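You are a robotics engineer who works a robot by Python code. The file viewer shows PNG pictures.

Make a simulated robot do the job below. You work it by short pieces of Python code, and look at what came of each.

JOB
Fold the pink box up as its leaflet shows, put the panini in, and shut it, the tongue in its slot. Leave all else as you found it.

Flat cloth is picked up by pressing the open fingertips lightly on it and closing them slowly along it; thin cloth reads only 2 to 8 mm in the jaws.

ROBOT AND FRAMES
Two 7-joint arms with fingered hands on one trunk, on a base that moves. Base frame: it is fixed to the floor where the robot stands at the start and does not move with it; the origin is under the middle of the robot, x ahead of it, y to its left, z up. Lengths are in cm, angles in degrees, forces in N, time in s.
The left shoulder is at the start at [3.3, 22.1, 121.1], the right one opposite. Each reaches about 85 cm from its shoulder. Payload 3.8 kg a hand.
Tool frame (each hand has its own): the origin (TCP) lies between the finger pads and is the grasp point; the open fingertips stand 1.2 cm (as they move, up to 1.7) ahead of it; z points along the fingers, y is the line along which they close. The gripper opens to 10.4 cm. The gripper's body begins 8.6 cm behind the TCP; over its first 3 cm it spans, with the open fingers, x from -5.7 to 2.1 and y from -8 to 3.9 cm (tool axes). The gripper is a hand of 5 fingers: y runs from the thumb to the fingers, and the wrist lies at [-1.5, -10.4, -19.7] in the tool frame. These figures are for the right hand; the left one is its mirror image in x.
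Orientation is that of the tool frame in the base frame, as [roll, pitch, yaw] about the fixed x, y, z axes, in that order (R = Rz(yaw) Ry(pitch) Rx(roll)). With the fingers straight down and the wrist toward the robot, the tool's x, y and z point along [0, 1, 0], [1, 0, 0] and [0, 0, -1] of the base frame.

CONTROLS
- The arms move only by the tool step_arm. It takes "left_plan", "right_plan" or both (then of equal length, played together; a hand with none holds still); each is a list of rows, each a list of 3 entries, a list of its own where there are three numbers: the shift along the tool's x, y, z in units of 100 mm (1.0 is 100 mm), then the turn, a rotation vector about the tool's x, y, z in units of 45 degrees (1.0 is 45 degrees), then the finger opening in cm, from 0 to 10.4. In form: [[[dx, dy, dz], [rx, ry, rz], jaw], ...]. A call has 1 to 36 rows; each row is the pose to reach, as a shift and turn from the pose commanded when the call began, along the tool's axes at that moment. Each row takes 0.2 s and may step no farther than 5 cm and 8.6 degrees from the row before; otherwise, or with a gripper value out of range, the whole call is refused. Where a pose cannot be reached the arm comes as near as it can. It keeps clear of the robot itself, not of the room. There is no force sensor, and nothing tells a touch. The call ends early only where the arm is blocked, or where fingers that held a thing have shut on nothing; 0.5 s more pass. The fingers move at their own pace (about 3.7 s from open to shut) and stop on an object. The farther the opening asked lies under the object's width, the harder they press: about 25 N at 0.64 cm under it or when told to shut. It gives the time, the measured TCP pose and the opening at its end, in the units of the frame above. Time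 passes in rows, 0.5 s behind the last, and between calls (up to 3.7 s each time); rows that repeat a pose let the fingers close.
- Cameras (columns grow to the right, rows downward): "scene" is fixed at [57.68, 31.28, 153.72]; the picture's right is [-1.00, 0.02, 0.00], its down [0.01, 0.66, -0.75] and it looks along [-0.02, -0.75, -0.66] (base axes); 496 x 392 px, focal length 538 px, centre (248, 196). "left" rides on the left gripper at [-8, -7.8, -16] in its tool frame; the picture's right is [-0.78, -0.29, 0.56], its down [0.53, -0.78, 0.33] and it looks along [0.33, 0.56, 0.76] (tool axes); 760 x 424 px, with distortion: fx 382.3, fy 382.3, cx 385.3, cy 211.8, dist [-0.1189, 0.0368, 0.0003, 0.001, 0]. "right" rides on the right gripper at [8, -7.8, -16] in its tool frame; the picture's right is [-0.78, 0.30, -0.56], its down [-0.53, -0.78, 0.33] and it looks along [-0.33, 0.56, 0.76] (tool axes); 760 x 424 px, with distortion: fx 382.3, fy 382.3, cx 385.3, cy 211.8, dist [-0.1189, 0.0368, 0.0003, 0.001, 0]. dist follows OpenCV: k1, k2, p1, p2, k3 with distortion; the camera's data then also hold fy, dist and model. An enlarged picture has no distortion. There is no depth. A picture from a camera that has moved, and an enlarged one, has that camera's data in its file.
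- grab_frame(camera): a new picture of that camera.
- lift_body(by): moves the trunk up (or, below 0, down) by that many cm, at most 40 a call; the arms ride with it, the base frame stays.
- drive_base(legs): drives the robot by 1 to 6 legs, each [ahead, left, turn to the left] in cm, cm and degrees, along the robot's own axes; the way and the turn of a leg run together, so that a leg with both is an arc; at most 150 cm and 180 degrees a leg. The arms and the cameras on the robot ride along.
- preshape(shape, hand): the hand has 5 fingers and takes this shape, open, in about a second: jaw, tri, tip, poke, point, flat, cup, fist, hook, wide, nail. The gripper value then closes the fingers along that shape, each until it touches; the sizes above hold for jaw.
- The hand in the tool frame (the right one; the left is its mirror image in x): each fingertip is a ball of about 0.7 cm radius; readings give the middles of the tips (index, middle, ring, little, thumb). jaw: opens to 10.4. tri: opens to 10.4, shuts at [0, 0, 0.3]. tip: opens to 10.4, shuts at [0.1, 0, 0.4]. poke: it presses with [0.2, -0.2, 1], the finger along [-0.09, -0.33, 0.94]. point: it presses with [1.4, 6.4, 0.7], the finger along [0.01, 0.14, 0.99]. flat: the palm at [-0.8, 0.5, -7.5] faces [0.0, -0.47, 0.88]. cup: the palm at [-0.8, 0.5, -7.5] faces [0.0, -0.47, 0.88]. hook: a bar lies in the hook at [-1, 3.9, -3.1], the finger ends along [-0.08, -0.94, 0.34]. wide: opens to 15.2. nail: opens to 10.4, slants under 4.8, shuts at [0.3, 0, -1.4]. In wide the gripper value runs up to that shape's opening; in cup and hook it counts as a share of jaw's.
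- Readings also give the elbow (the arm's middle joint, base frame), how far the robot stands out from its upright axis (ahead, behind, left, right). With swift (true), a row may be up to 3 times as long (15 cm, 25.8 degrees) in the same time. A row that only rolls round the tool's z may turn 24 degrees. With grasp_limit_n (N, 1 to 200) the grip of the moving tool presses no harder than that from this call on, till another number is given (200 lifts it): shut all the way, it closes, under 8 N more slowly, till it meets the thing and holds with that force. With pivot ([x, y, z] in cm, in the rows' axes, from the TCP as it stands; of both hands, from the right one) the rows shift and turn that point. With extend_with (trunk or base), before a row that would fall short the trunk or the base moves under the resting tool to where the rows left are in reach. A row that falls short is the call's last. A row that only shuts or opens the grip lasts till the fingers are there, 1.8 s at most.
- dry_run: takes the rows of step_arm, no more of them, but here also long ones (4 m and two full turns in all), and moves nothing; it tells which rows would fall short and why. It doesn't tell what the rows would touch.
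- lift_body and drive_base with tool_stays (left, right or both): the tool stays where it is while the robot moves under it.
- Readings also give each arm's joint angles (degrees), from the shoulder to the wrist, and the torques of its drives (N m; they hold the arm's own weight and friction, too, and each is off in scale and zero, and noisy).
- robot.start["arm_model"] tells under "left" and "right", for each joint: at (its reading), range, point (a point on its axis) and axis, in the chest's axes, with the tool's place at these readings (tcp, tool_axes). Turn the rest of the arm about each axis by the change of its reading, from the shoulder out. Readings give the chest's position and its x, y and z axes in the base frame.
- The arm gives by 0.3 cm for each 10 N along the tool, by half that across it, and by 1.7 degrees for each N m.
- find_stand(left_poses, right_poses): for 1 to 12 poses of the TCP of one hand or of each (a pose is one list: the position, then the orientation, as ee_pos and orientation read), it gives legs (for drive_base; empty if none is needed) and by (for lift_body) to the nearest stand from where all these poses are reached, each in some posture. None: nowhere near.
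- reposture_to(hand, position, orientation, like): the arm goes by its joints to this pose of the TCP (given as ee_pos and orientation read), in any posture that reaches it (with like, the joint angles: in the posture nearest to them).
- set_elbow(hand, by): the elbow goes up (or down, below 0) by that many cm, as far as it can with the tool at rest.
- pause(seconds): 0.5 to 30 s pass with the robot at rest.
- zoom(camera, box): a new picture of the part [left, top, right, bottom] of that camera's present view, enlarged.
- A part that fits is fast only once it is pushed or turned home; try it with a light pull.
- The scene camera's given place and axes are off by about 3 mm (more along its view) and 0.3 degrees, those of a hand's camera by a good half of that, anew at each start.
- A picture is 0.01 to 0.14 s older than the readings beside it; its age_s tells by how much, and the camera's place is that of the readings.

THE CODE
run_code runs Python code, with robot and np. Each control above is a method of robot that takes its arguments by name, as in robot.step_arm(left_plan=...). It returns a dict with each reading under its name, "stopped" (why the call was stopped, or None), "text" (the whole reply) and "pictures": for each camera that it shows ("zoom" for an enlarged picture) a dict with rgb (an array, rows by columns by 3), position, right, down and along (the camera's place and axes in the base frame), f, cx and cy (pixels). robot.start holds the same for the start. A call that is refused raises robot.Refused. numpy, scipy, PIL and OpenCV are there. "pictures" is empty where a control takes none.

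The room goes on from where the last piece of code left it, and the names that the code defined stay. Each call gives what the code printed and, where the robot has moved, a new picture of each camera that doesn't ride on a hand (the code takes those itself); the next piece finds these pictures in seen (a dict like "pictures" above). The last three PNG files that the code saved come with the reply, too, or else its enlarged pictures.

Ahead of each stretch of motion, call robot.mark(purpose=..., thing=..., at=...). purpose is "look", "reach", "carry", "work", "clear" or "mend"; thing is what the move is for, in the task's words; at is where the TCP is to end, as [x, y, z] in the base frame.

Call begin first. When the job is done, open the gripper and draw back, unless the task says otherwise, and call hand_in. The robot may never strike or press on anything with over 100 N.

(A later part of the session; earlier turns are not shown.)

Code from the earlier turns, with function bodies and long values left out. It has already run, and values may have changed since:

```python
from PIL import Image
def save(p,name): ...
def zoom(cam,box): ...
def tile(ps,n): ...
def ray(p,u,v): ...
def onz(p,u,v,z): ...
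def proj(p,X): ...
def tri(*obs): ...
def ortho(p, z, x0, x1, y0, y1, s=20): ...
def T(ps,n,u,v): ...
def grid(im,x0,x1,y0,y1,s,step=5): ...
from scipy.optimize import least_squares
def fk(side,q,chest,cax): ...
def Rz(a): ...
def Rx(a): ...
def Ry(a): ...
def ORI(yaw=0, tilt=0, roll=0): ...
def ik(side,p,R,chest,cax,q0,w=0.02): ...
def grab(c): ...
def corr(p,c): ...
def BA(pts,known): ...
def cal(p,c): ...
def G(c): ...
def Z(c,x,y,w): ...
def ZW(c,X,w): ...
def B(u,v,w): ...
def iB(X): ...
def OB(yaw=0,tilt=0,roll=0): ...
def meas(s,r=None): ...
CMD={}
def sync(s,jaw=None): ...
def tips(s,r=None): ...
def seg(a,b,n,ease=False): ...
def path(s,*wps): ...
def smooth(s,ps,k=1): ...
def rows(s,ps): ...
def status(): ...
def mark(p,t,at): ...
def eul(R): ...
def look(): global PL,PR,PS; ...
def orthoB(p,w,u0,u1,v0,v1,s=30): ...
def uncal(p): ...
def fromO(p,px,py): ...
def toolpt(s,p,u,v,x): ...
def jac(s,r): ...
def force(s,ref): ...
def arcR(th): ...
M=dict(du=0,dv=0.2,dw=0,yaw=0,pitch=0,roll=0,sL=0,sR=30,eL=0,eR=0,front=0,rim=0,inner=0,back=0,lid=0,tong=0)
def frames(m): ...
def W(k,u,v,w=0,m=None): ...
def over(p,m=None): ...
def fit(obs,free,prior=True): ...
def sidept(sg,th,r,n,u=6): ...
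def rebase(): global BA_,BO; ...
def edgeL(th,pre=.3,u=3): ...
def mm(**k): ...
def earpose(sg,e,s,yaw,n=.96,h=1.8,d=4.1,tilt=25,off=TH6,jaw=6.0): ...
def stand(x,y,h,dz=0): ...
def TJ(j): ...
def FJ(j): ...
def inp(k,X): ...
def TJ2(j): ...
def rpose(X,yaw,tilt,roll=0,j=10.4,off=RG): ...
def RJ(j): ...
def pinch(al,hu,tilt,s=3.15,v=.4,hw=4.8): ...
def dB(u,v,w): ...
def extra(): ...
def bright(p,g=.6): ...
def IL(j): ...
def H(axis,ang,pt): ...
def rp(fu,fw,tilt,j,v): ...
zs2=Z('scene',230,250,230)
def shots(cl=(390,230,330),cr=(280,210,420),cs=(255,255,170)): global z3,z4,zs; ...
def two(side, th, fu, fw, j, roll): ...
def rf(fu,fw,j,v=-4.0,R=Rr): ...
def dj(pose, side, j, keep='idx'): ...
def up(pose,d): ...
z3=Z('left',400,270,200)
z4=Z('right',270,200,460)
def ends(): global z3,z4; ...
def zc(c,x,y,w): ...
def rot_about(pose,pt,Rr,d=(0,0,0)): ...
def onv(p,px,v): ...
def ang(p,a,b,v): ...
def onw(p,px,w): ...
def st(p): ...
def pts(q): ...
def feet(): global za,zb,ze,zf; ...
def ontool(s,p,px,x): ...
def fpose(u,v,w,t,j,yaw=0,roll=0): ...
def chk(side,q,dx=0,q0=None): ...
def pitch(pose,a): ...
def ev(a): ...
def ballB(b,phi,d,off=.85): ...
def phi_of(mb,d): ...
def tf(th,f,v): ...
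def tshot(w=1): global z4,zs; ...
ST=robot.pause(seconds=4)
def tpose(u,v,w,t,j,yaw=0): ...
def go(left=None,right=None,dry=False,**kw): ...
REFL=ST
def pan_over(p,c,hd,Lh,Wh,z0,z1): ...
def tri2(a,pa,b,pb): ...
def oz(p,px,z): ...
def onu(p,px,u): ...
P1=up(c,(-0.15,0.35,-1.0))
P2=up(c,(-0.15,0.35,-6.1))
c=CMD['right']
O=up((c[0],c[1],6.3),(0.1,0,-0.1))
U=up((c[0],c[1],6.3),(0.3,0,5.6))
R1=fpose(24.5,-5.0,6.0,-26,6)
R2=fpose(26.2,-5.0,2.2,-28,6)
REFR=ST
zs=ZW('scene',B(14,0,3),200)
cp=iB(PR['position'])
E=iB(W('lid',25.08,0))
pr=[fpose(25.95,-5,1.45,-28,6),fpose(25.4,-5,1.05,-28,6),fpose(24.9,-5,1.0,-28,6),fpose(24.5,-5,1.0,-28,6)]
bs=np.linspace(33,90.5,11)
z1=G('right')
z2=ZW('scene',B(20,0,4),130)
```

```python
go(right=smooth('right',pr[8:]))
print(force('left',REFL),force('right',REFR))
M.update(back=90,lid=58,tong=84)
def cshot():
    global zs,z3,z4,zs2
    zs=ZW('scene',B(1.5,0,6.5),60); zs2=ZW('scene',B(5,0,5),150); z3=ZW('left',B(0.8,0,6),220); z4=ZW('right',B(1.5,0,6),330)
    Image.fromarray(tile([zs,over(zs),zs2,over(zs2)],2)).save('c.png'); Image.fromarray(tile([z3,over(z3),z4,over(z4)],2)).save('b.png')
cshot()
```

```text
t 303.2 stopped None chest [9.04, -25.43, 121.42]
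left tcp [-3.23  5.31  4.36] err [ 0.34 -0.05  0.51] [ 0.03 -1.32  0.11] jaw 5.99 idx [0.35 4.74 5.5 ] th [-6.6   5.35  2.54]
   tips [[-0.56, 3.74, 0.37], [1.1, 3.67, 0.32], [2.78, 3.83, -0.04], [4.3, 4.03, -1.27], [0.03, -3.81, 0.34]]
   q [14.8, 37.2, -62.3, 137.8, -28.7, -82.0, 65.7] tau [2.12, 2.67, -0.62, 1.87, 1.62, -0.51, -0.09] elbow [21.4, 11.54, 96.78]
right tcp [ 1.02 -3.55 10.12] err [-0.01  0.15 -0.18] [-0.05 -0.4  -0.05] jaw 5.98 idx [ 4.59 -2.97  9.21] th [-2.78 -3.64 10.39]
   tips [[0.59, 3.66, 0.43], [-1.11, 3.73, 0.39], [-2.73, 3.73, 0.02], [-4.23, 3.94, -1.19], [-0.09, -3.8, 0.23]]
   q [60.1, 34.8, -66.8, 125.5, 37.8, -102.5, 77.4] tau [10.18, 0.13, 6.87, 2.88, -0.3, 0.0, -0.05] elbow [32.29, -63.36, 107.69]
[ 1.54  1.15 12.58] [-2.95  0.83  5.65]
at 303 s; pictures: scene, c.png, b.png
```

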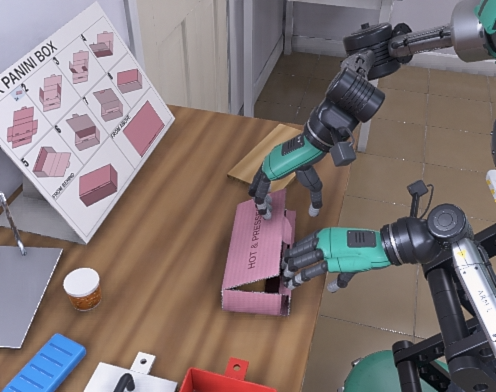

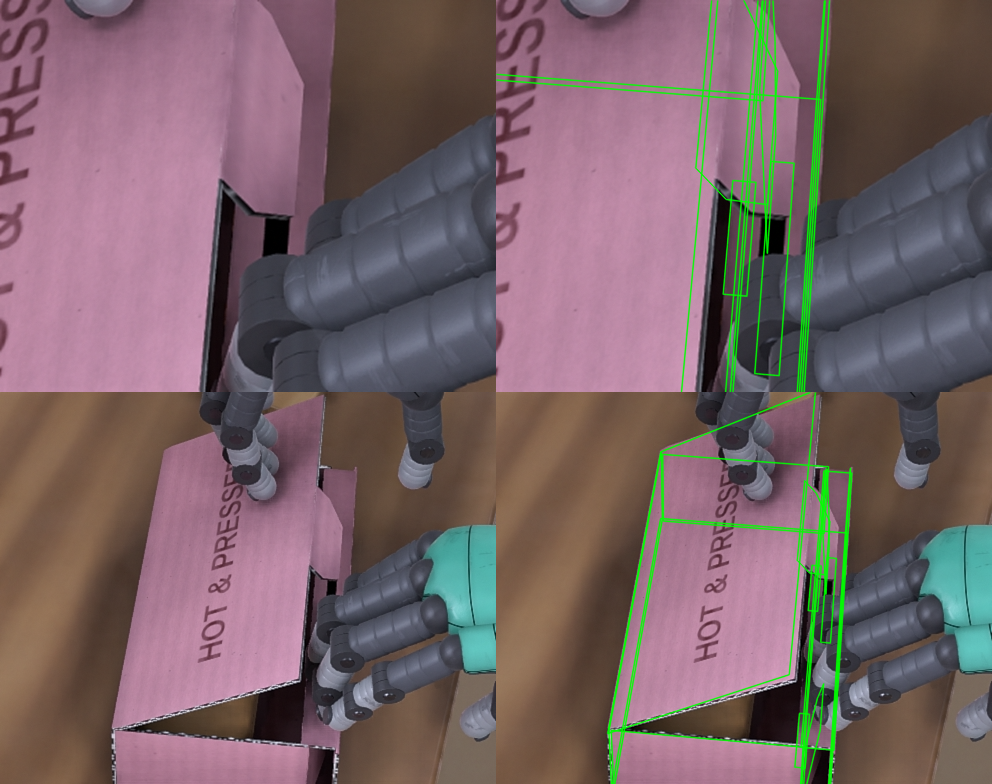

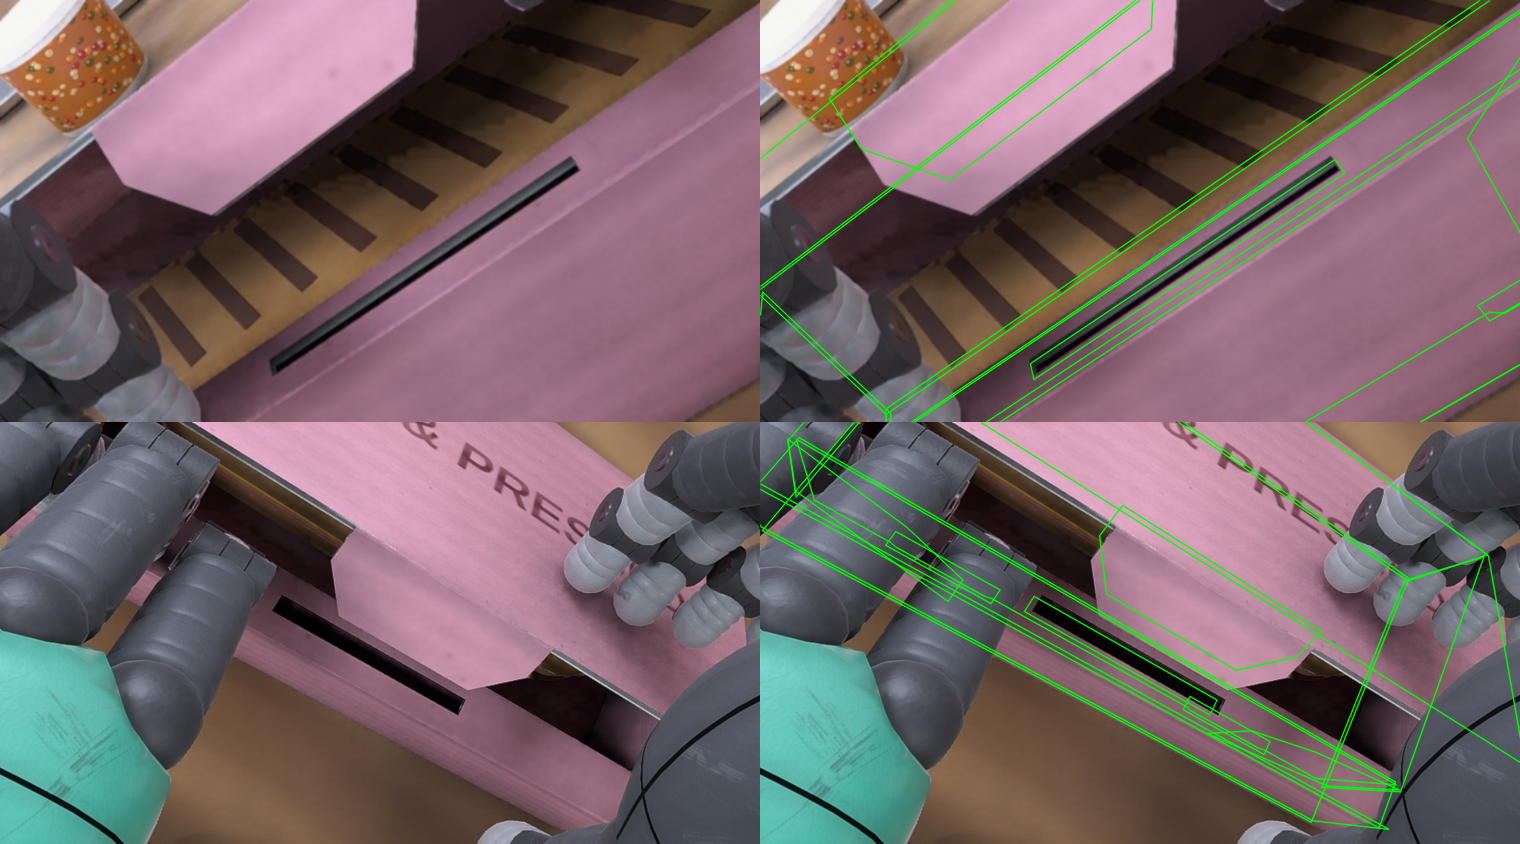

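```python
def T3(n,*o):
    X,r=tri(*o); print(n,iB(X).round(2),np.round(r,2)); return iB(X)
tl=T3('tipL',(zs,294,215),(z3,214,213),(z4,339,191)); tr=T3('tipR',(zs,304,83),(z3,413,68),(z4,470,267))
rt=T3('root',(zs,222,179),(z3,92,130),(z4,354,106))
T3('slot LF',(z3,274,376),(z4,273,187)); T3('slot LR',(z3,270,359),(z4,282,173)); T3('slot RF',(z3,580,169),(z4,459,293)); T3('slot RR',(z3,573,156),(z4,465,278))
print('scene slot',onw(zs,(265,220),4.9),onw(zs,(291,220),4.9),'tip',onw(zs,(294,215),tl[2]),onw(zs,(304,83),tr[2]),'root',onw(zs,(222,179),rt[2]))
print('hinge',onv(zs2,(113,728-392),9.77),'edge',onv(zs2,(300,679-392),9.77),'L dip',onw(zs,(225,360),7.0),onw(zs,(240,310),9.0))
d=tl-rt; print(np.degrees(np.arctan2(d[2],d[0]))%360,np.hypot(d[0],d[2]))
```

```text
tipL [0.54 1.72 7.82] [0.05 0.08 0.06]
tipR [ 0.52 -1.91  7.84] [0.03 0.15 0.12]
root [1.9  2.64 9.56] [0.05 0.08 0.04]
slot LF [0.64 2.82 4.67] [0.07 0.07]
slot LR [1.06 2.81 4.72] [0.06 0.06]
slot RF [ 0.56 -2.98  4.8 ] [0.12 0.12]
slot RR [ 1.04 -2.99  4.75] [0.09 0.09]
scene slot [ 1.08 -1.    4.9 ] [ 0.56 -1.06  4.9 ] tip [0.52 1.66 7.82] [ 0.51 -1.95  7.84] root [1.91 2.57 9.56]
hinge [10.3   9.77  5.26] edge [1.9  9.77 9.72] L dip [1.61 4.76 7.  ] [1.38 5.33 9.  ]
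231.8218427194022 2.2077943436403604
at 303 s; pictures: none, as the robot has not moved
```

```python
H0=np.array([10.38,-.08])
def solve_tip(tu,tw):
    f=lambda x:H0+5.03*ev(x[0])+10.11*ev(x[1]+12.3)-[tu,tw]
    return least_squares(f,[88,160]).x
def ballC(b,l): return H0+5.03*ev(b)+(7.05-.72*np.radians(l-151.5))*ev(l)+.81*ev(l-90)
x0=solve_tip(.59,7.77); q0=ballC(*x0); C0=CMD['right']; print(x0,q0)
def rp(tu,tw):
    x=solve_tip(tu,tw); q=ballC(*x)-q0; print(tu,tw,x.round(1),q.round(2),'edge',(H0+5.03*ev(x[0])+9.55*ev(x[1])).round(2)); return up(C0,(q[0],0,q[1]))
pr=[rp(.66,7.4),rp(.72,7.0),rp(.77,6.6),rp(.8,6.2),rp(.83,5.9)]
mark('work','lid of the pink box',pr[-1][0])
go(right=pr)
print(force('left',REFL),force('right',REFR))
def cshot():
    global zs,z3,z4
    zs=ZW('scene',B(1.5,0,6),60); z3=ZW('left',B(0.8,0,5.5),180); z4=ZW('right',B(1.5,0.5,6),260)
    Image.fromarray(zs['rgb'].astype(np.uint8)).save('c.png'); Image.fromarray(tile([z3,z4],1)).save('b.png')
cshot()
```

```text
[ 90.93 151.5 ] [4.49 9.03]
0.66 7.4 [ 89.  153.7] [ 0.04 -0.24] edge [1.91 9.18]
0.72 7.0 [ 87.3 156. ] [ 0.07 -0.49] edge [1.9  8.83]
0.77 6.6 [ 85.9 158.2] [ 0.08 -0.75] edge [1.87 8.48]
0.8 6.2 [ 84.9 160.5] [ 0.07 -1.01] edge [1.83 8.12]
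0.83 5.9 [ 84.1 162.2] [ 0.07 -1.21] edge [1.8  7.85]
t 304.8 stopped None chest [9.01, -25.4, 121.42]
left tcp [-3.29  5.32  4.35] err [ 0.29 -0.03  0.5 ] [ 0.03 -1.32  0.11] jaw 6.05 idx [0.29 4.76 5.49] th [-6.65  5.36  2.53]
   tips [[-0.56, 3.74, 0.37], [1.09, 3.83, 0.39], [2.78, 3.83, -0.04], [4.3, 4.03, -1.27], [0.03, -3.81, 0.34]]
   q [14.8, 37.2, -62.4, 137.9, -28.8, -82.0, 65.7] tau [2.17, 2.96, -0.26, 1.63, 1.43, -0.28, -0.08] elbow [21.4, 11.54, 96.78]
right tcp [ 0.98 -3.77  8.88] err [-0.15 -0.05 -0.21] [-0.15 -0.38 -0.05] jaw 5.98 idx [ 4.55 -3.19  7.97] th [-2.82 -3.86  9.15]
   tips [[0.59, 3.66, 0.43], [-1.11, 3.73, 0.39], [-2.73, 3.73, 0.02], [-4.23, 3.94, -1.19], [-0.09, -3.8, 0.23]]
   q [59.0, 35.2, -67.7, 125.0, 36.4, -101.0, 77.2] tau [9.79, 0.48, 6.53, 2.3, -0.55, 0.12, -0.06] elbow [31.67, -63.68, 107.0]
[-0.4   1.68 12.99] [-4.75  0.38  7.8 ]
at 305 s; pictures: scene, c.png, b.png
```

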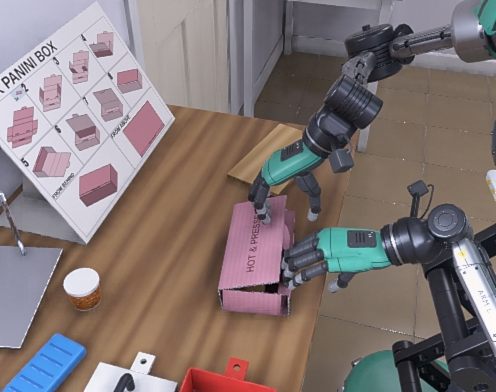

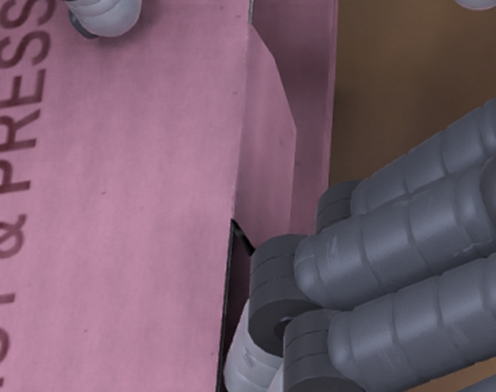

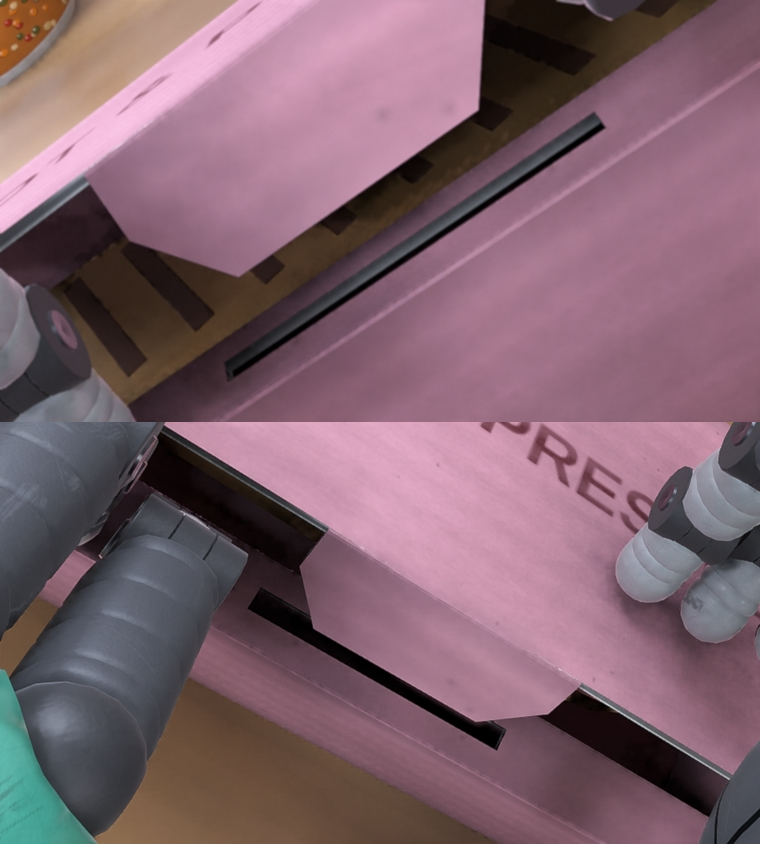

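```python
tl=T3('tipL',(z3,239,277),(z4,312,628-422)); tr=T3('tipR',(z3,479,110),(z4,476,722-422)); T3('tipR3',(z3,479,110),(z4,476,722-422),(zs,296,131))
rt=T3('root',(zs,232,218),(z3,85,175),(z4,328,530-422))
T3('slot LF',(z3,229,381),(z4,248,607-422)); T3('slot LR',(z3,225,361),(z4,261,587-422)); T3('slot RF',(z3,606,127),(z4,498,750-422)); T3('slot RR',(z3,595,112),(z4,506,730-422))
print('scene tip',onw(zs,(296,131),tr[2]),onw(zs,(290,232),tr[2]),'front edge',onw(zs,(331,150),4.75),'lid edge',onw(zs,(223,370),rt[2]),'L dip',onw(zs,(224,372),7))
```

```text
tipL [0.73 1.81 5.92] [0. 0.]
tipR [ 0.71 -1.82  5.95] [0.04 0.04]
tipR3 [ 0.7  -1.84  5.99] [0.06 0.02 0.05]
root [1.79 2.68 7.96] [0.08 0.07 0.03]
slot LF [0.8  2.89 4.63] [0.01 0.01]
slot LR [1.26 2.88 4.64] [0. 0.]
slot RF [ 0.76 -2.92  4.71] [0.05 0.05]
slot RR [ 1.22 -2.91  4.68] [0.03 0.03]
scene tip [ 0.72 -1.94  5.95] [0.69 0.88 5.95] front edge [-0.02 -2.68  4.75] lid edge [1.73 6.46 7.96] L dip [1.73 5.64 7.  ]
at 305 s; pictures: none, as the robot has not moved
```

```python
zs=ZW('scene',B(1,-1,5.3),36); zs2=ZW('scene',B(1,-9.5,4.5),60); zs3=ZW('scene',B(1,9.6,3),60)
print(iB(zs['position']))
Image.fromarray(tile([bright(zs),bright(zs2),bright(zs3)],3)).save('c.png')
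```

```text
[ 0.68 61.31 68.83]
at 305 s; pictures: c.png
```

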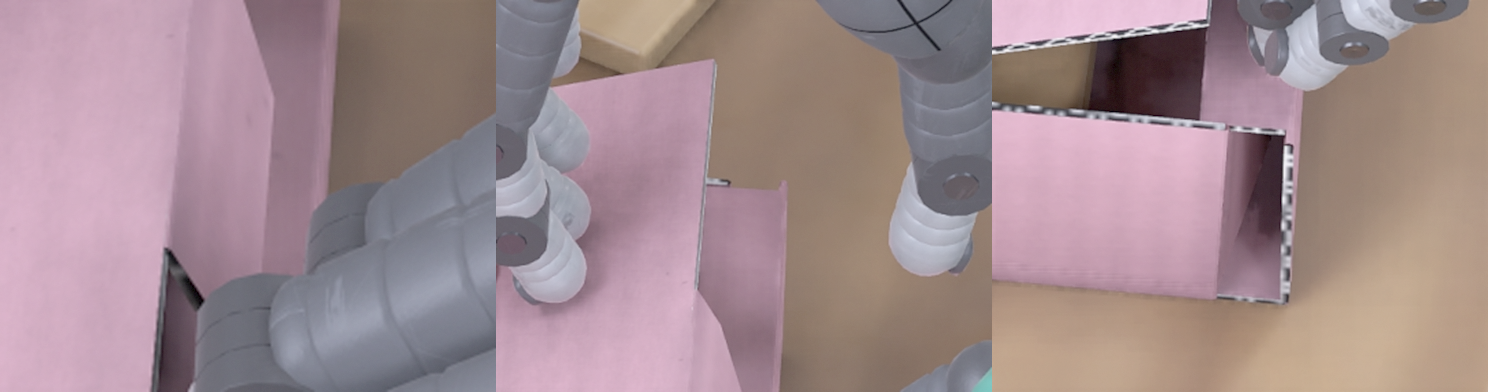

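```python
pr=[rp(.95,5.65),rp(1.04,5.35),rp(1.1,5.05)]
mark('work','lid of the pink box',pr[-1][0])
go(right=pr)
print(force('left',REFL),force('right',REFR))
cshot()
```

```text
0.95 5.65 [ 82.5 163.5] [ 0.16 -1.38] edge [1.88 7.62]
1.04 5.35 [ 81.3 165.1] [ 0.21 -1.58] edge [1.91 7.35]
1.1 5.05 [ 80.5 166.7] [ 0.23 -1.78] edge [1.91 7.07]
t 305.9 stopped None chest [9.02, -25.4, 121.42]
left tcp [-3.28  5.33  4.35] err [ 0.3  -0.02  0.5 ] [ 0.03 -1.32  0.11] jaw 6.02 idx [0.3  4.77 5.49] th [-6.64  5.37  2.53]
   tips [[-0.56, 3.74, 0.37], [1.11, 3.72, 0.29], [2.78, 3.83, -0.04], [4.3, 4.03, -1.27], [0.03, -3.81, 0.34]]
   q [14.8, 37.2, -62.3, 137.9, -28.7, -82.0, 65.7] tau [1.93, 2.45, -0.28, 1.86, 1.52, -0.33, -0.12] elbow [21.4, 11.54, 96.78]
right tcp [ 1.24 -3.67  8.38] err [-0.04  0.04 -0.14] [-0.05 -0.4   0.05] jaw 6.0 idx [ 4.81 -3.07  7.47] th [-2.56 -3.76  8.65]
   tips [[0.59, 3.66, 0.43], [-1.18, 3.82, 0.43], [-2.73, 3.73, 0.02], [-4.23, 3.94, -1.19], [-0.09, -3.8, 0.23]]
   q [58.7, 35.5, -67.9, 124.6, 35.9, -100.2, 77.0] tau [9.32, 1.41, 6.16, 2.71, -0.45, -0.1, -0.01] elbow [31.79, -63.88, 107.2]
[ 0.64  1.59 12.56] [-4.02  1.23  8.02]
at 306 s; pictures: scene, c.png, b.png
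```

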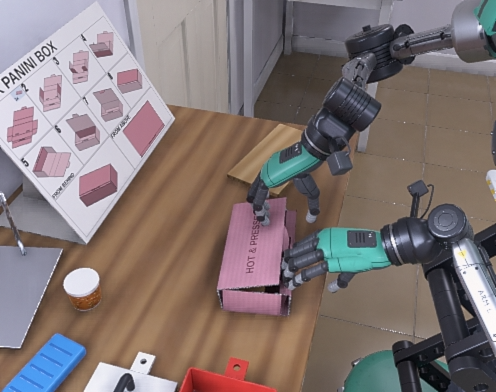

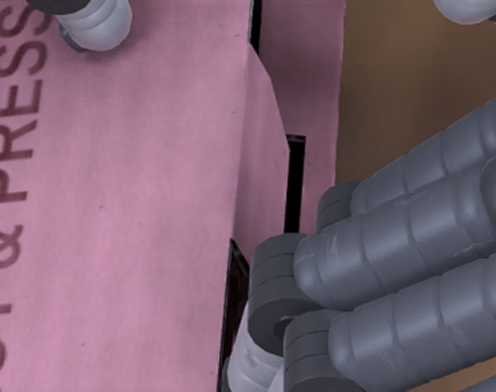

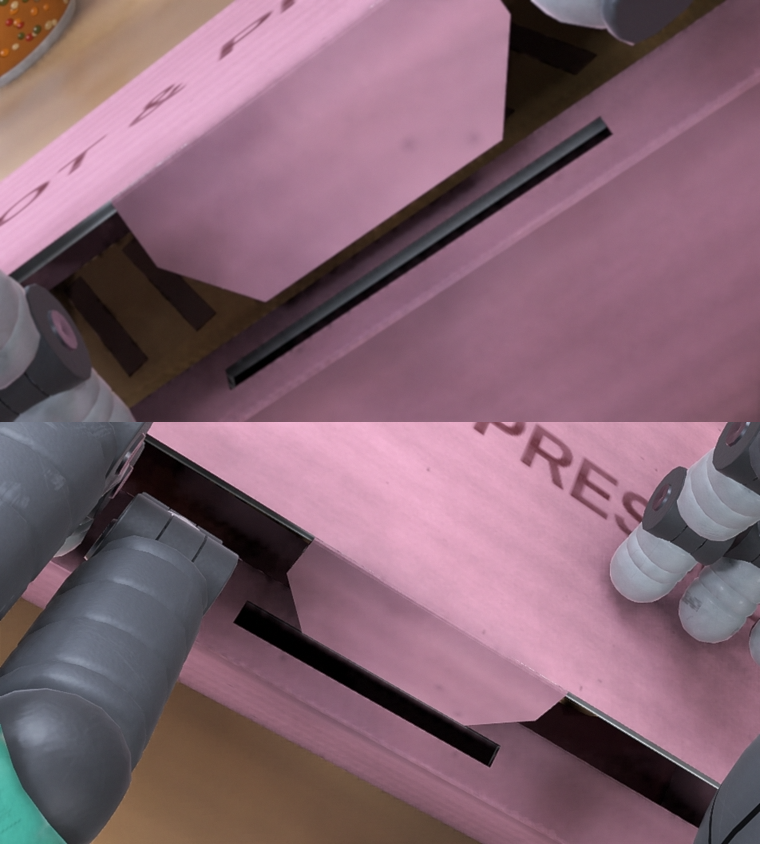

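```python
tl=T3('tipL',(z3,266,302),(z4,301,631-422)); tr=T3('tipR',(z3,503,139),(z4,465,726-422))
T3('slot LF',(z3,232,390),(z4,234,621-422)); T3('slot LR',(z3,227,369),(z4,247,601-422)); T3('slot RF',(z3,613,132),(z4,493,767-422)); T3('slot RR',(z3,602,117),(z4,501,746-422))
print('scene tip',onw(zs,(289,155),tr[2]),'slot front',onw(zs,(304,165),4.75))
```

```text
tipL [0.79 1.83 5.33] [0.03 0.03]
tipR [ 0.74 -1.81  5.4 ] [0.01 0.01]
slot LF [0.5  2.9  4.67] [0.02 0.02]
slot LR [0.94 2.9  4.71] [0.03 0.03]
slot RF [ 0.44 -2.92  4.79] [0.02 0.02]
slot RR [ 0.92 -2.91  4.75] [0.01 0.01]
scene tip [ 0.82 -1.79  5.4 ] slot front [ 0.5  -2.18  4.75]
at 306 s; pictures: none, as the robot has not moved
```

```python
zs3=ZW('scene',B(1,7,6.5),60); z5=ZW('left',B(1,6.3,6.5),130); z6=ZW('right',B(1.5,7,6.5),200)
Image.fromarray(bright(zs3)).save('c.png'); Image.fromarray(tile([bright(z5),bright(z6)],1)).save('b.png')
print([iB(t).round(2) for t in tips('left')])
```

```text
[array([0.3 , 4.77, 5.49]), array([0.25, 6.44, 5.56]), array([0.23, 8.11, 5.91]), array([-0.08,  9.62,  7.13]), array([-6.64,  5.37,  2.53])]
at 306 s; pictures: c.png, b.png
```

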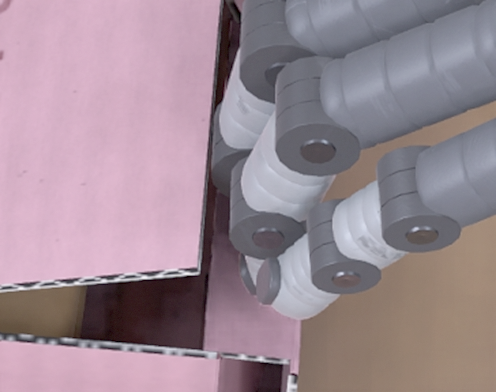

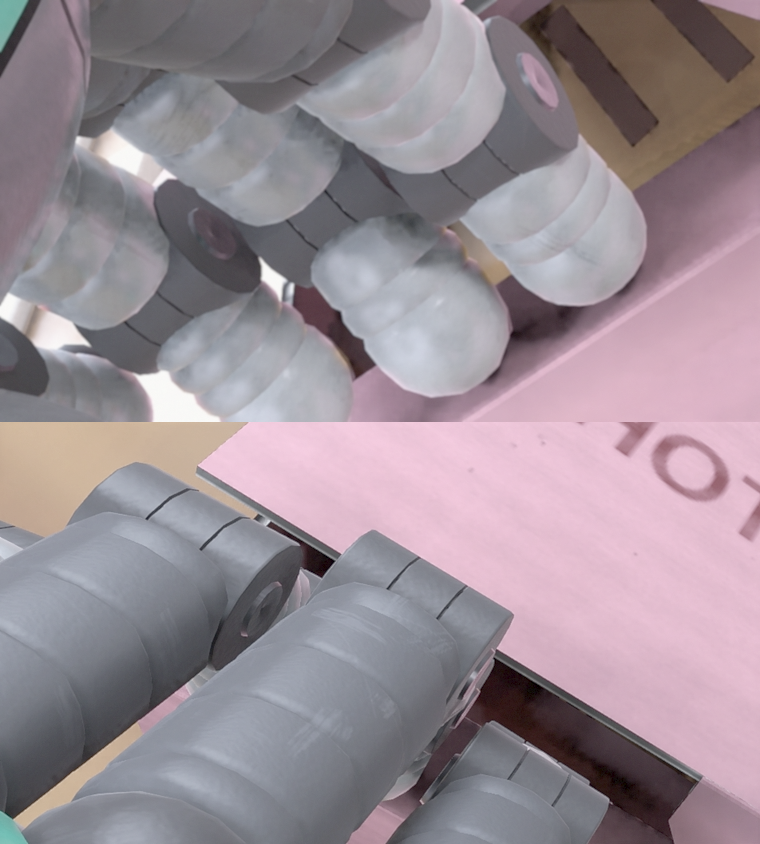

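```python
pr=[rp(1.06,4.75),rp(1.02,4.45),rp(0.98,4.15)]
mark('work','tongue of the pink box',pr[-1][0])
go(right=pr)
print(force('left',REFL),force('right',REFR))
cshot()
```

```text
1.06 4.75 [ 81.  168.5] [ 0.14 -1.98] edge [1.81 6.79]
1.02 4.45 [ 81.5 170.2] [ 0.05 -2.17] edge [1.71 6.52]
0.98 4.15 [ 82.2 172. ] [-0.04 -2.37] edge [1.61 6.24]
t 307.6 stopped None chest [9.03, -25.4, 121.42]
left tcp [-3.25  5.33  4.36] err [ 0.33 -0.03  0.51] [ 0.03 -1.32  0.11] jaw 6.01 idx [0.33 4.76 5.5 ] th [-6.61  5.37  2.54]
   tips [[-0.56, 3.74, 0.37], [1.12, 3.77, 0.38], [2.78, 3.83, -0.04], [4.3, 4.03, -1.27], [0.03, -3.81, 0.34]]
   q [14.8, 37.2, -62.3, 137.9, -28.7, -82.0, 65.7] tau [1.86, 2.35, -0.35, 1.58, 1.58, -0.36, -0.1] elbow [21.4, 11.54, 96.78]
right tcp [ 0.96 -3.83  7.71] err [-0.07 -0.13 -0.22] [-0.04 -0.3  -0.05] jaw 5.89 idx [ 4.53 -3.25  6.79] th [-2.84 -3.92  7.99]
   tips [[0.59, 3.66, 0.43], [-1.08, 3.6, 0.44], [-2.73, 3.73, 0.02], [-4.23, 3.94, -1.19], [-0.09, -3.8, 0.23]]
   q [57.9, 35.7, -68.5, 124.6, 35.1, -99.6, 77.2] tau [9.84, 0.48, 6.59, 2.36, -0.65, 0.12, -0.09] elbow [31.62, -63.69, 106.66]
[ 0.26  1.75 13.21] [-4.9   0.49  7.63]
at 308 s; pictures: scene, c.png, b.png
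```

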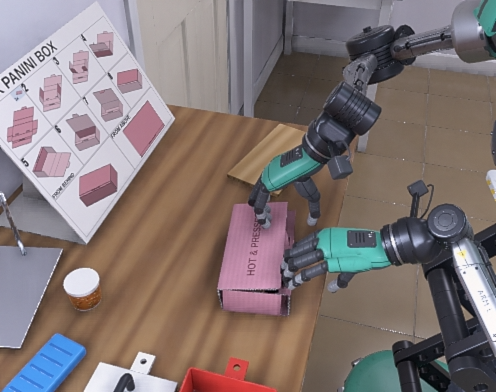

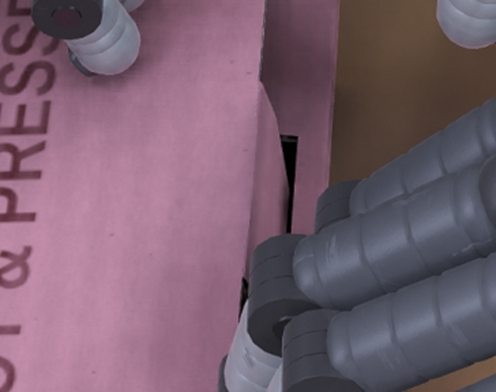

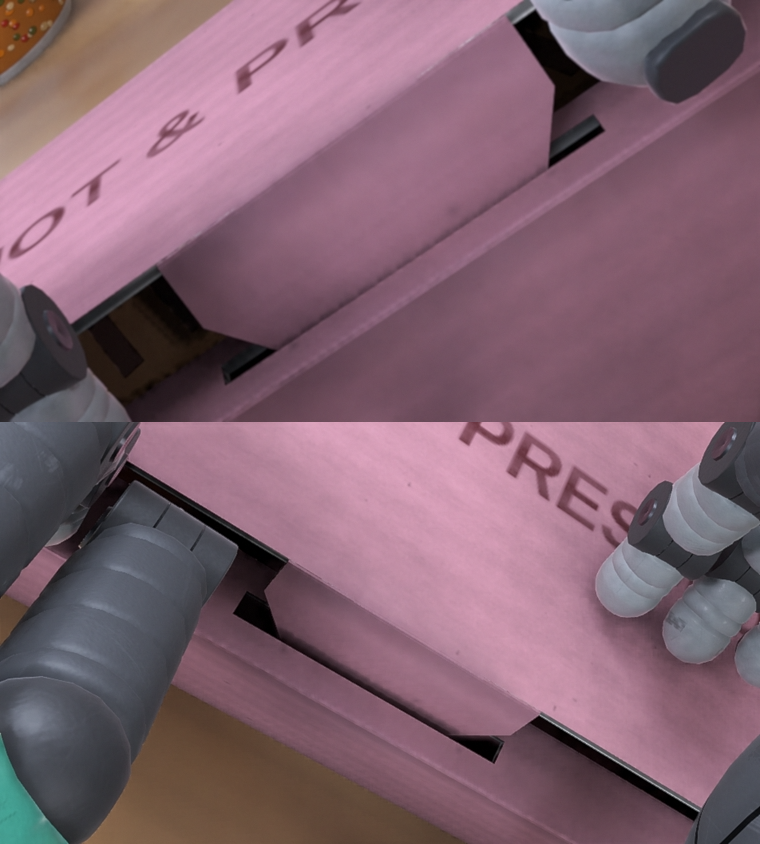

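```python
c=CMD['left']; L1=up(c,(0.1,0,0.9)); L2=up(c,(-1.5,1.5,1.8))
pl=[c]+seg(c,L1,2)+seg(L1,L2,3)
pr=[up(C0,(a,0,b)) for a,b in [(-.08,-2.55),(-.11,-2.65),(-.13,-2.72),(-.18,-2.82),(-.28,-3.0),(-.4,-3.2),(-.52,-3.42),(-.58,-3.65),(-.6,-3.85)]]
mark('work','lid of the pink box',pr[-1][0])
go(left=pl,right=pr)
print(force('left',REFL),force('right',REFR)); extra()
cshot(); zs2=ZW('scene',B(5,0,4),160); Image.fromarray(tile([zs,zs2],2)).save('c.png')
```

```text
t 310.5 stopped None chest [9.02, -25.41, 121.42]
left tcp [-4.85  6.96  5.72] err [0.24 0.12 0.07] [ 0.1  -0.01 -0.09] jaw 6.0 idx [-1.25  6.39  6.78] th [-8.26  7.01  3.98]
   tips [[-0.56, 3.74, 0.37], [1.11, 3.67, 0.38], [2.78, 3.83, -0.04], [4.3, 4.03, -1.27], [0.03, -3.81, 0.34]]
   q [13.1, 41.1, -60.5, 143.2, -26.5, -83.7, 64.9] tau [5.39, 1.74, 2.83, 6.07, -0.58, 0.58, -0.07] elbow [20.91, 13.1, 97.96]
right tcp [ 0.6  -3.61  6.65] err [0.16 0.07 0.2 ] [-0.08 -1.4  -0.05] jaw 5.95 idx [ 4.19 -3.02  5.8 ] th [-3.2  -3.7   6.86]
   tips [[0.59, 3.66, 0.43], [-1.07, 3.73, 0.37], [-2.73, 3.73, 0.02], [-4.23, 3.94, -1.19], [-0.09, -3.8, 0.23]]
   q [56.6, 35.9, -69.9, 125.3, 32.2, -98.6, 78.4] tau [6.04, 0.82, 2.85, 1.07, 0.78, -0.1, -0.12] elbow [31.22, -63.87, 106.13]
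[-0.17  0.49  0.75] [-2.43 -0.44 17.47]
{} []
at 310 s; pictures: scene, b.png, c.png
```

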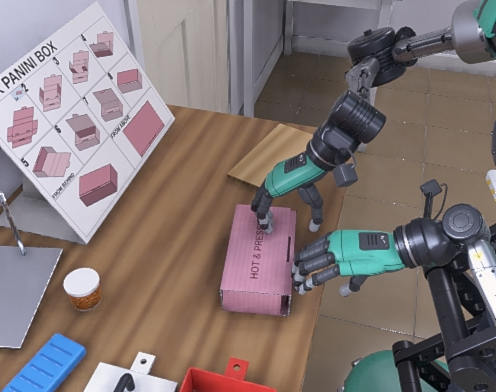

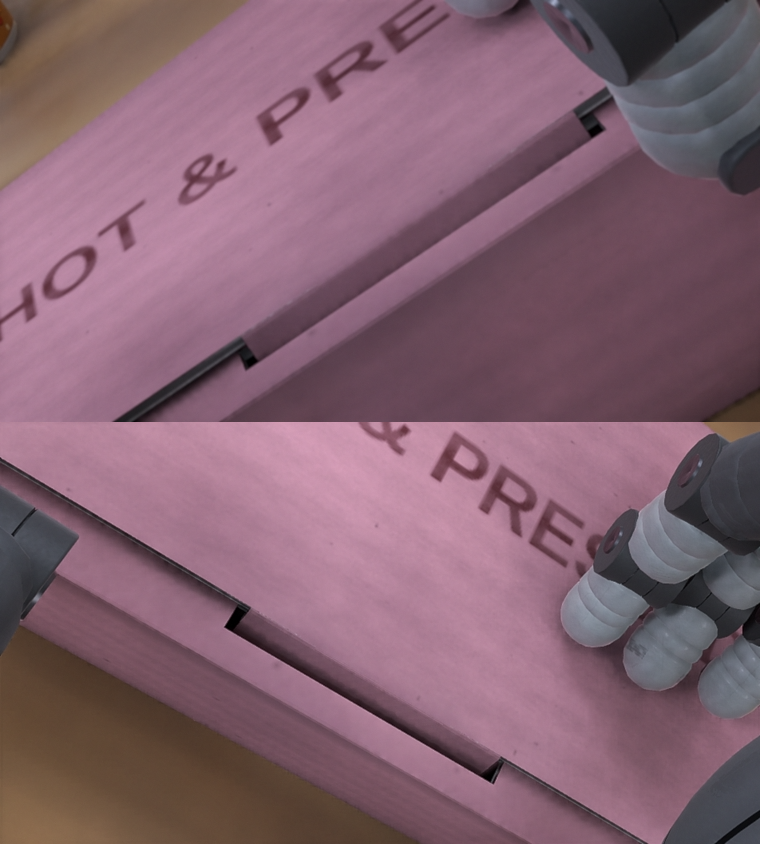

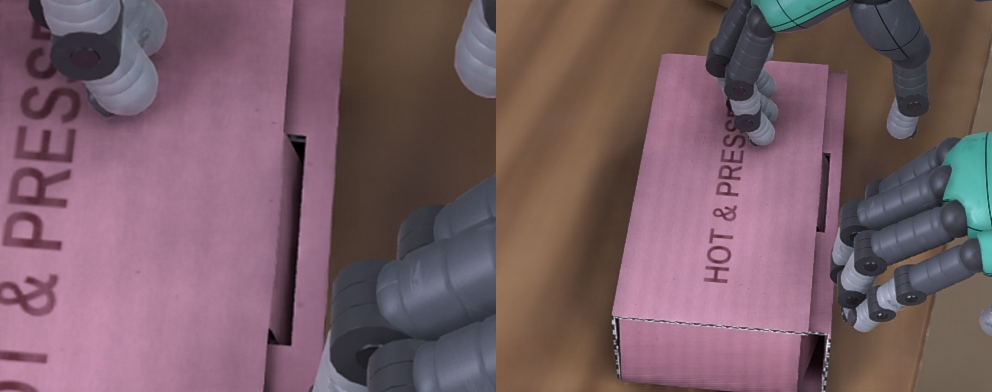

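```python
ST=robot.pause(seconds=5)
z30=ZW('left',B(0.8,0,5.5),180)
c=CMD['right']; R1=up(c,(0.1,0,1.05))
mark('clear','lid of the pink box',R1[0])
go(right=seg(c,R1,5))
print(force('right',REFR)); extra()
cshot(); zs2=ZW('scene',B(5,9,4),90); Image.fromarray(tile([zs,zs2],2)).save('c.png'); Image.fromarray(tile([z30,z3,z4],2)).save('b.png')
```

```text
t 316.7 stopped None chest [9.12, -25.33, 121.28]
left tcp [-4.76  6.87  5.62] err [ 0.32  0.02 -0.03] [ 0.1  -0.01 -0.09] jaw 6.0 idx [-1.16  6.3   6.68] th [-8.17  6.92  3.88]
   tips [[-0.56, 3.74, 0.37], [1.11, 3.67, 0.38], [2.78, 3.83, -0.04], [4.3, 4.03, -1.27], [0.03, -3.81, 0.34]]
   q [13.1, 41.0, -60.5, 143.2, -26.5, -83.7, 64.9] tau [5.21, 1.91, 2.66, 6.17, -0.71, 0.58, -0.09] elbow [20.91, 13.1, 97.96]
right tcp [ 0.66 -3.67  7.26] err [ 0.11  0.01 -0.24] [-0.04 -0.3  -0.05] jaw 6.02 idx [ 4.23 -3.08  6.34] th [-3.13 -3.76  7.54]
   tips [[0.59, 3.66, 0.43], [-1.07, 3.73, 0.37], [-2.73, 3.73, 0.02], [-4.23, 3.94, -1.19], [-0.09, -3.8, 0.23]]
   q [57.1, 35.6, -68.8, 125.0, 34.2, -99.7, 77.7] tau [10.73, 0.18, 7.01, 3.22, -0.61, 0.06, -0.07] elbow [31.33, -63.82, 106.52]
[-3.53  0.83  4.76]
{} []
at 317 s; pictures: scene, c.png, b.png
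```

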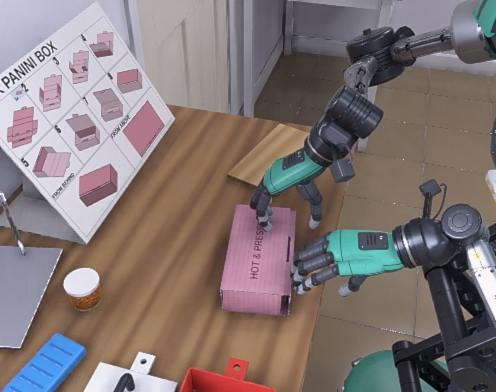

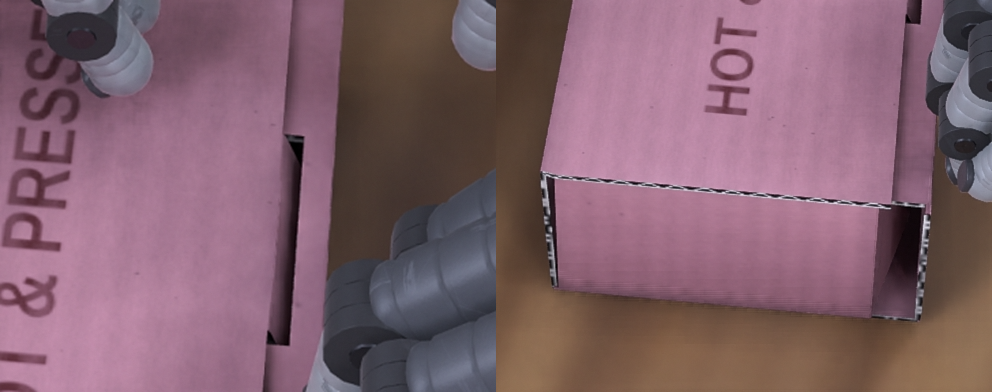

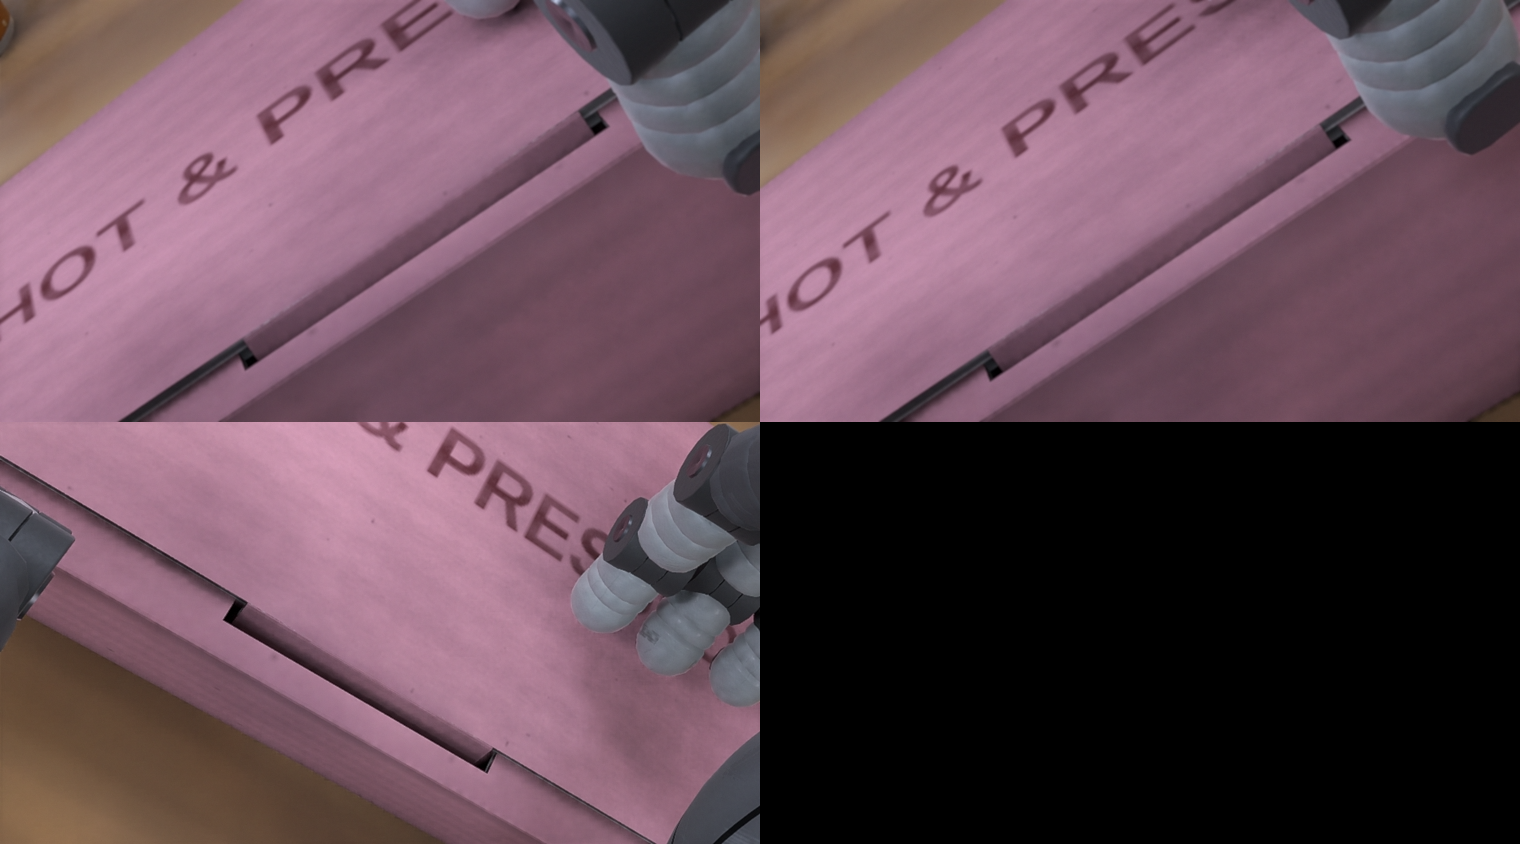

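```python
Rf=(B(3,-17,18),OB(0,-5),9.0); Lf=(B(3.5,18,17),OB(0,2),9.0)
c=CMD['right']; pr=smooth('right',seg(c,up((c[0],c[1],6.6),(0,-1,3)),2)+seg(up((c[0],c[1],6.6),(0,-1,3)),Rf,8))
c=CMD['left']; Lm=(c[0]+dB(0.8,0.8,2.6),OB(0,18),6.3); pl=smooth('left',seg(c,Lm,2)+seg(Lm,Lf,8))
for a in pl[:4]: print(iB(a[0]+a[1]@TJ(a[2])).round(1),iB(a[0]+a[1]@IL(a[2])).round(1))
d=robot.dry_run(left_plan=rows('left',pl),right_plan=rows('right',pr))['text']; print(d)
if d.startswith('every'):
    mark('clear','pink box',Rf[0]); go(left=pl,right=pr)
    look(); zs=ZW('scene',B(5,0,3),130); Image.fromarray(tile([zs,robot.start['pictures']['scene'],PS],3)).save('c.png')
```

```text
[-8.2  7.2  5.3] [-1.   6.6  7.9]
[-7.8  7.8  6.7] [-0.3  7.2  9.1]
[-7.2  8.9  7.9] [ 0.7  8.3 10.1]
[-6.4 10.2  9.1] [ 1.9  9.6 11.1]
left hand would fall short: row 1, 2, 3, 4, 5, 6, 7, 8 (row 1: joint 4 at its end (1 is at the shoulder); short by 0.4 cm and 1.0 degrees; another posture of the arm reaches the last pose; with extend_with the robot looks for a place from which the rows are in reach)
left fingertips at the last pose, as now bent (base frame): [[58.6, -12.7, 101.9], [58.8, -11.0, 101.9], [59.1, -9.3, 102.3], [59.5, -7.9, 103.5], [51.3, -11.1, 101.7]]
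right fingertips at the last pose, as now bent (base frame): [[53.4, -46.1, 102.2], [53.2, -47.8, 102.2], [53.1, -49.4, 102.6], [53.1, -50.9, 103.8], [45.9, -45.7, 103.0]]
at 317 s; pictures: scene
```

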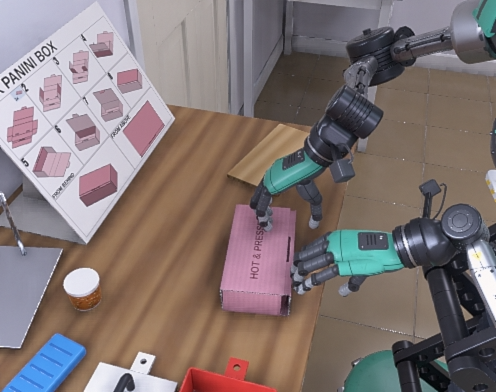

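```python
Lf=(B(8,19,17),OB(0,-2),9.0)
c=CMD['left']; Lm=(c[0]+dB(1.2,0.5,2.8),OB(0,10),6.3); pl=smooth('left',seg(c,Lm,2)+seg(Lm,Lf,8))
for a in pl[:4]: print(iB(a[0]+a[1]@TJ(a[2])).round(1),iB(a[0]+a[1]@IL(a[2])).round(1))
d=robot.dry_run(left_plan=rows('left',pl),right_plan=rows('right',pr))['text']; print(d)
if d.startswith('every'):
    mark('clear','pink box',Rf[0]); go(left=pl,right=pr)
    look(); zs=ZW('scene',B(5,0,3),130); Image.fromarray(tile([zs,robot.start['pictures']['scene'],PS],3)).save('c.png')
```

```text
[-8.1  7.1  5.7] [-0.7  6.5  7.8]
[-7.5  7.6  7.3] [0.2 7.  8.8]
[-6.4  8.8  8.6] [1.7 8.2 9.8]
[-5.1 10.2  9.8] [ 3.3  9.6 10.7]
every row is in reach
left fingertips at the last pose, as now bent (base frame): [[63.2, -12.3, 101.6], [63.4, -10.6, 101.6], [63.7, -8.9, 102.0], [64.2, -7.4, 103.2], [55.8, -10.7, 102.0]]
right fingertips at the last pose, as now bent (base frame): [[53.4, -46.1, 102.2], [53.2, -47.8, 102.2], [53.1, -49.4, 102.6], [53.1, -50.9, 103.8], [45.9, -45.7, 103.0]]
t 319.3 stopped None chest [9.06, -25.16, 121.37]
left tcp [ 8.17 19.09 16.89] err [ 0.18  0.06 -0.11] [-0.17  0.22 -0.05] jaw 9.0 idx [13.31 18.53 16.27] th [ 2.88 19.13 16.8 ]
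   tips [[-0.55, 5.16, 0.42], [1.07, 5.19, 0.48], [2.57, 5.34, 0.01], [4.34, 5.18, -1.6], [0.04, -5.29, 0.29]]
   q [40.3, 35.4, -24.6, 120.4, 34.9, -101.3, 34.4] tau [11.17, 3.58, 4.43, 3.92, -0.2, 0.82, -0.05] elbow [31.84, 11.34, 102.9]
right tcp [  2.9  -17.12  17.55] err [-0.12 -0.1  -0.45] [-0.01 -0.1   0.05] jaw 8.99 idx [  8.09 -16.51  16.69] th [ -2.37 -17.14  17.67]
   tips [[0.6, 5.25, 0.41], [-1.1, 5.22, 0.4], [-2.8, 5.28, 0.0], [-4.36, 5.23, -1.7], [-0.02, -5.26, 0.33]]
   q [59.3, 61.8, -48.8, 134.9, 55.0, -94.8, 63.9] tau [9.47, 3.12, 7.08, 0.71, -0.78, 0.21, 0.02] elbow [23.8, -73.31, 113.71]
at 319 s; pictures: scene, a.png, c.png
```

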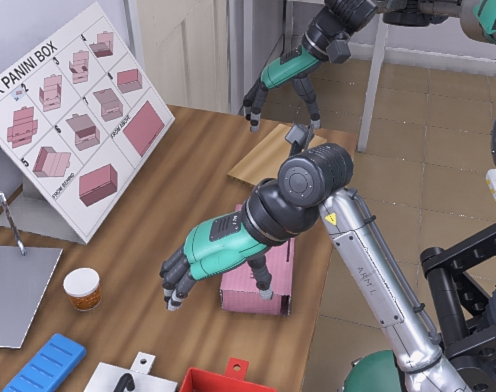

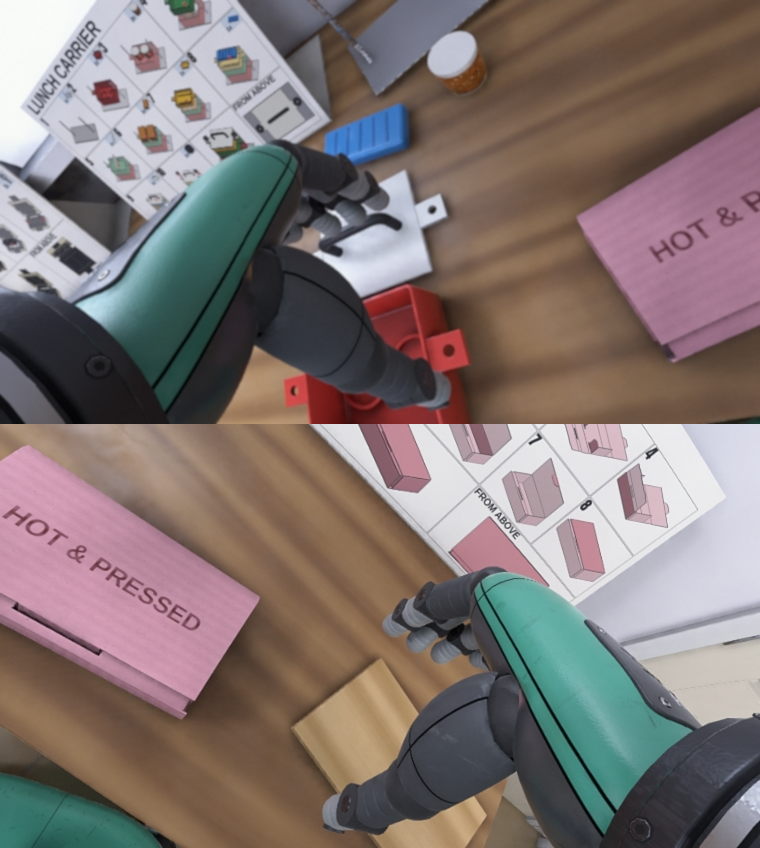

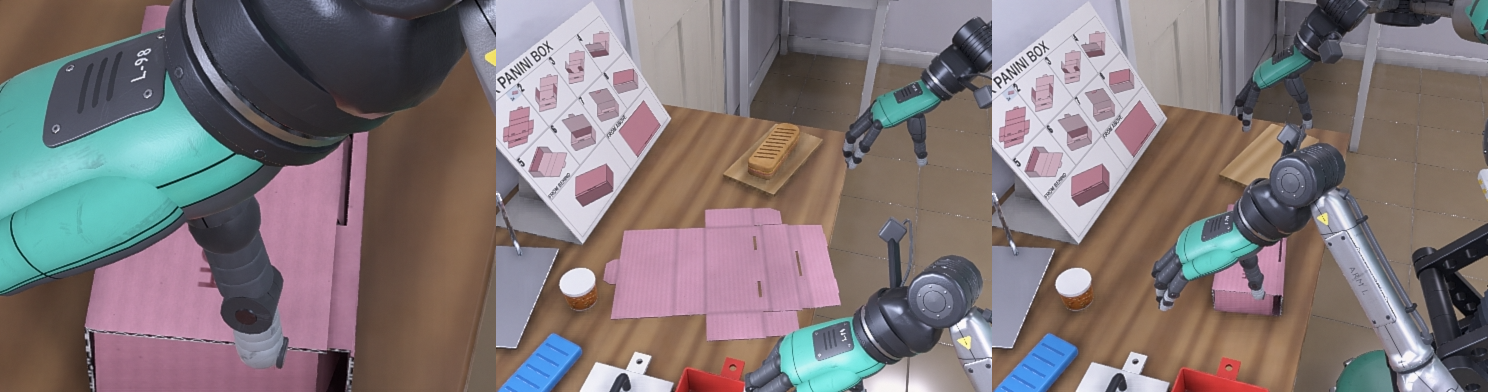

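```python
a=Z('right',150,200,300); s1=ZW('scene',B(5,9.7,3),90)
ST=robot.pause(seconds=6)
b=Z('right',150,200,300); s2=ZW('scene',B(5,9.7,3),90)
Image.fromarray(tile([a,b],2)).save('b.png'); Image.fromarray(tile([s1,s2],2)).save('c.png')
```

```text
at 325 s; pictures: scene, b.png, c.png
```

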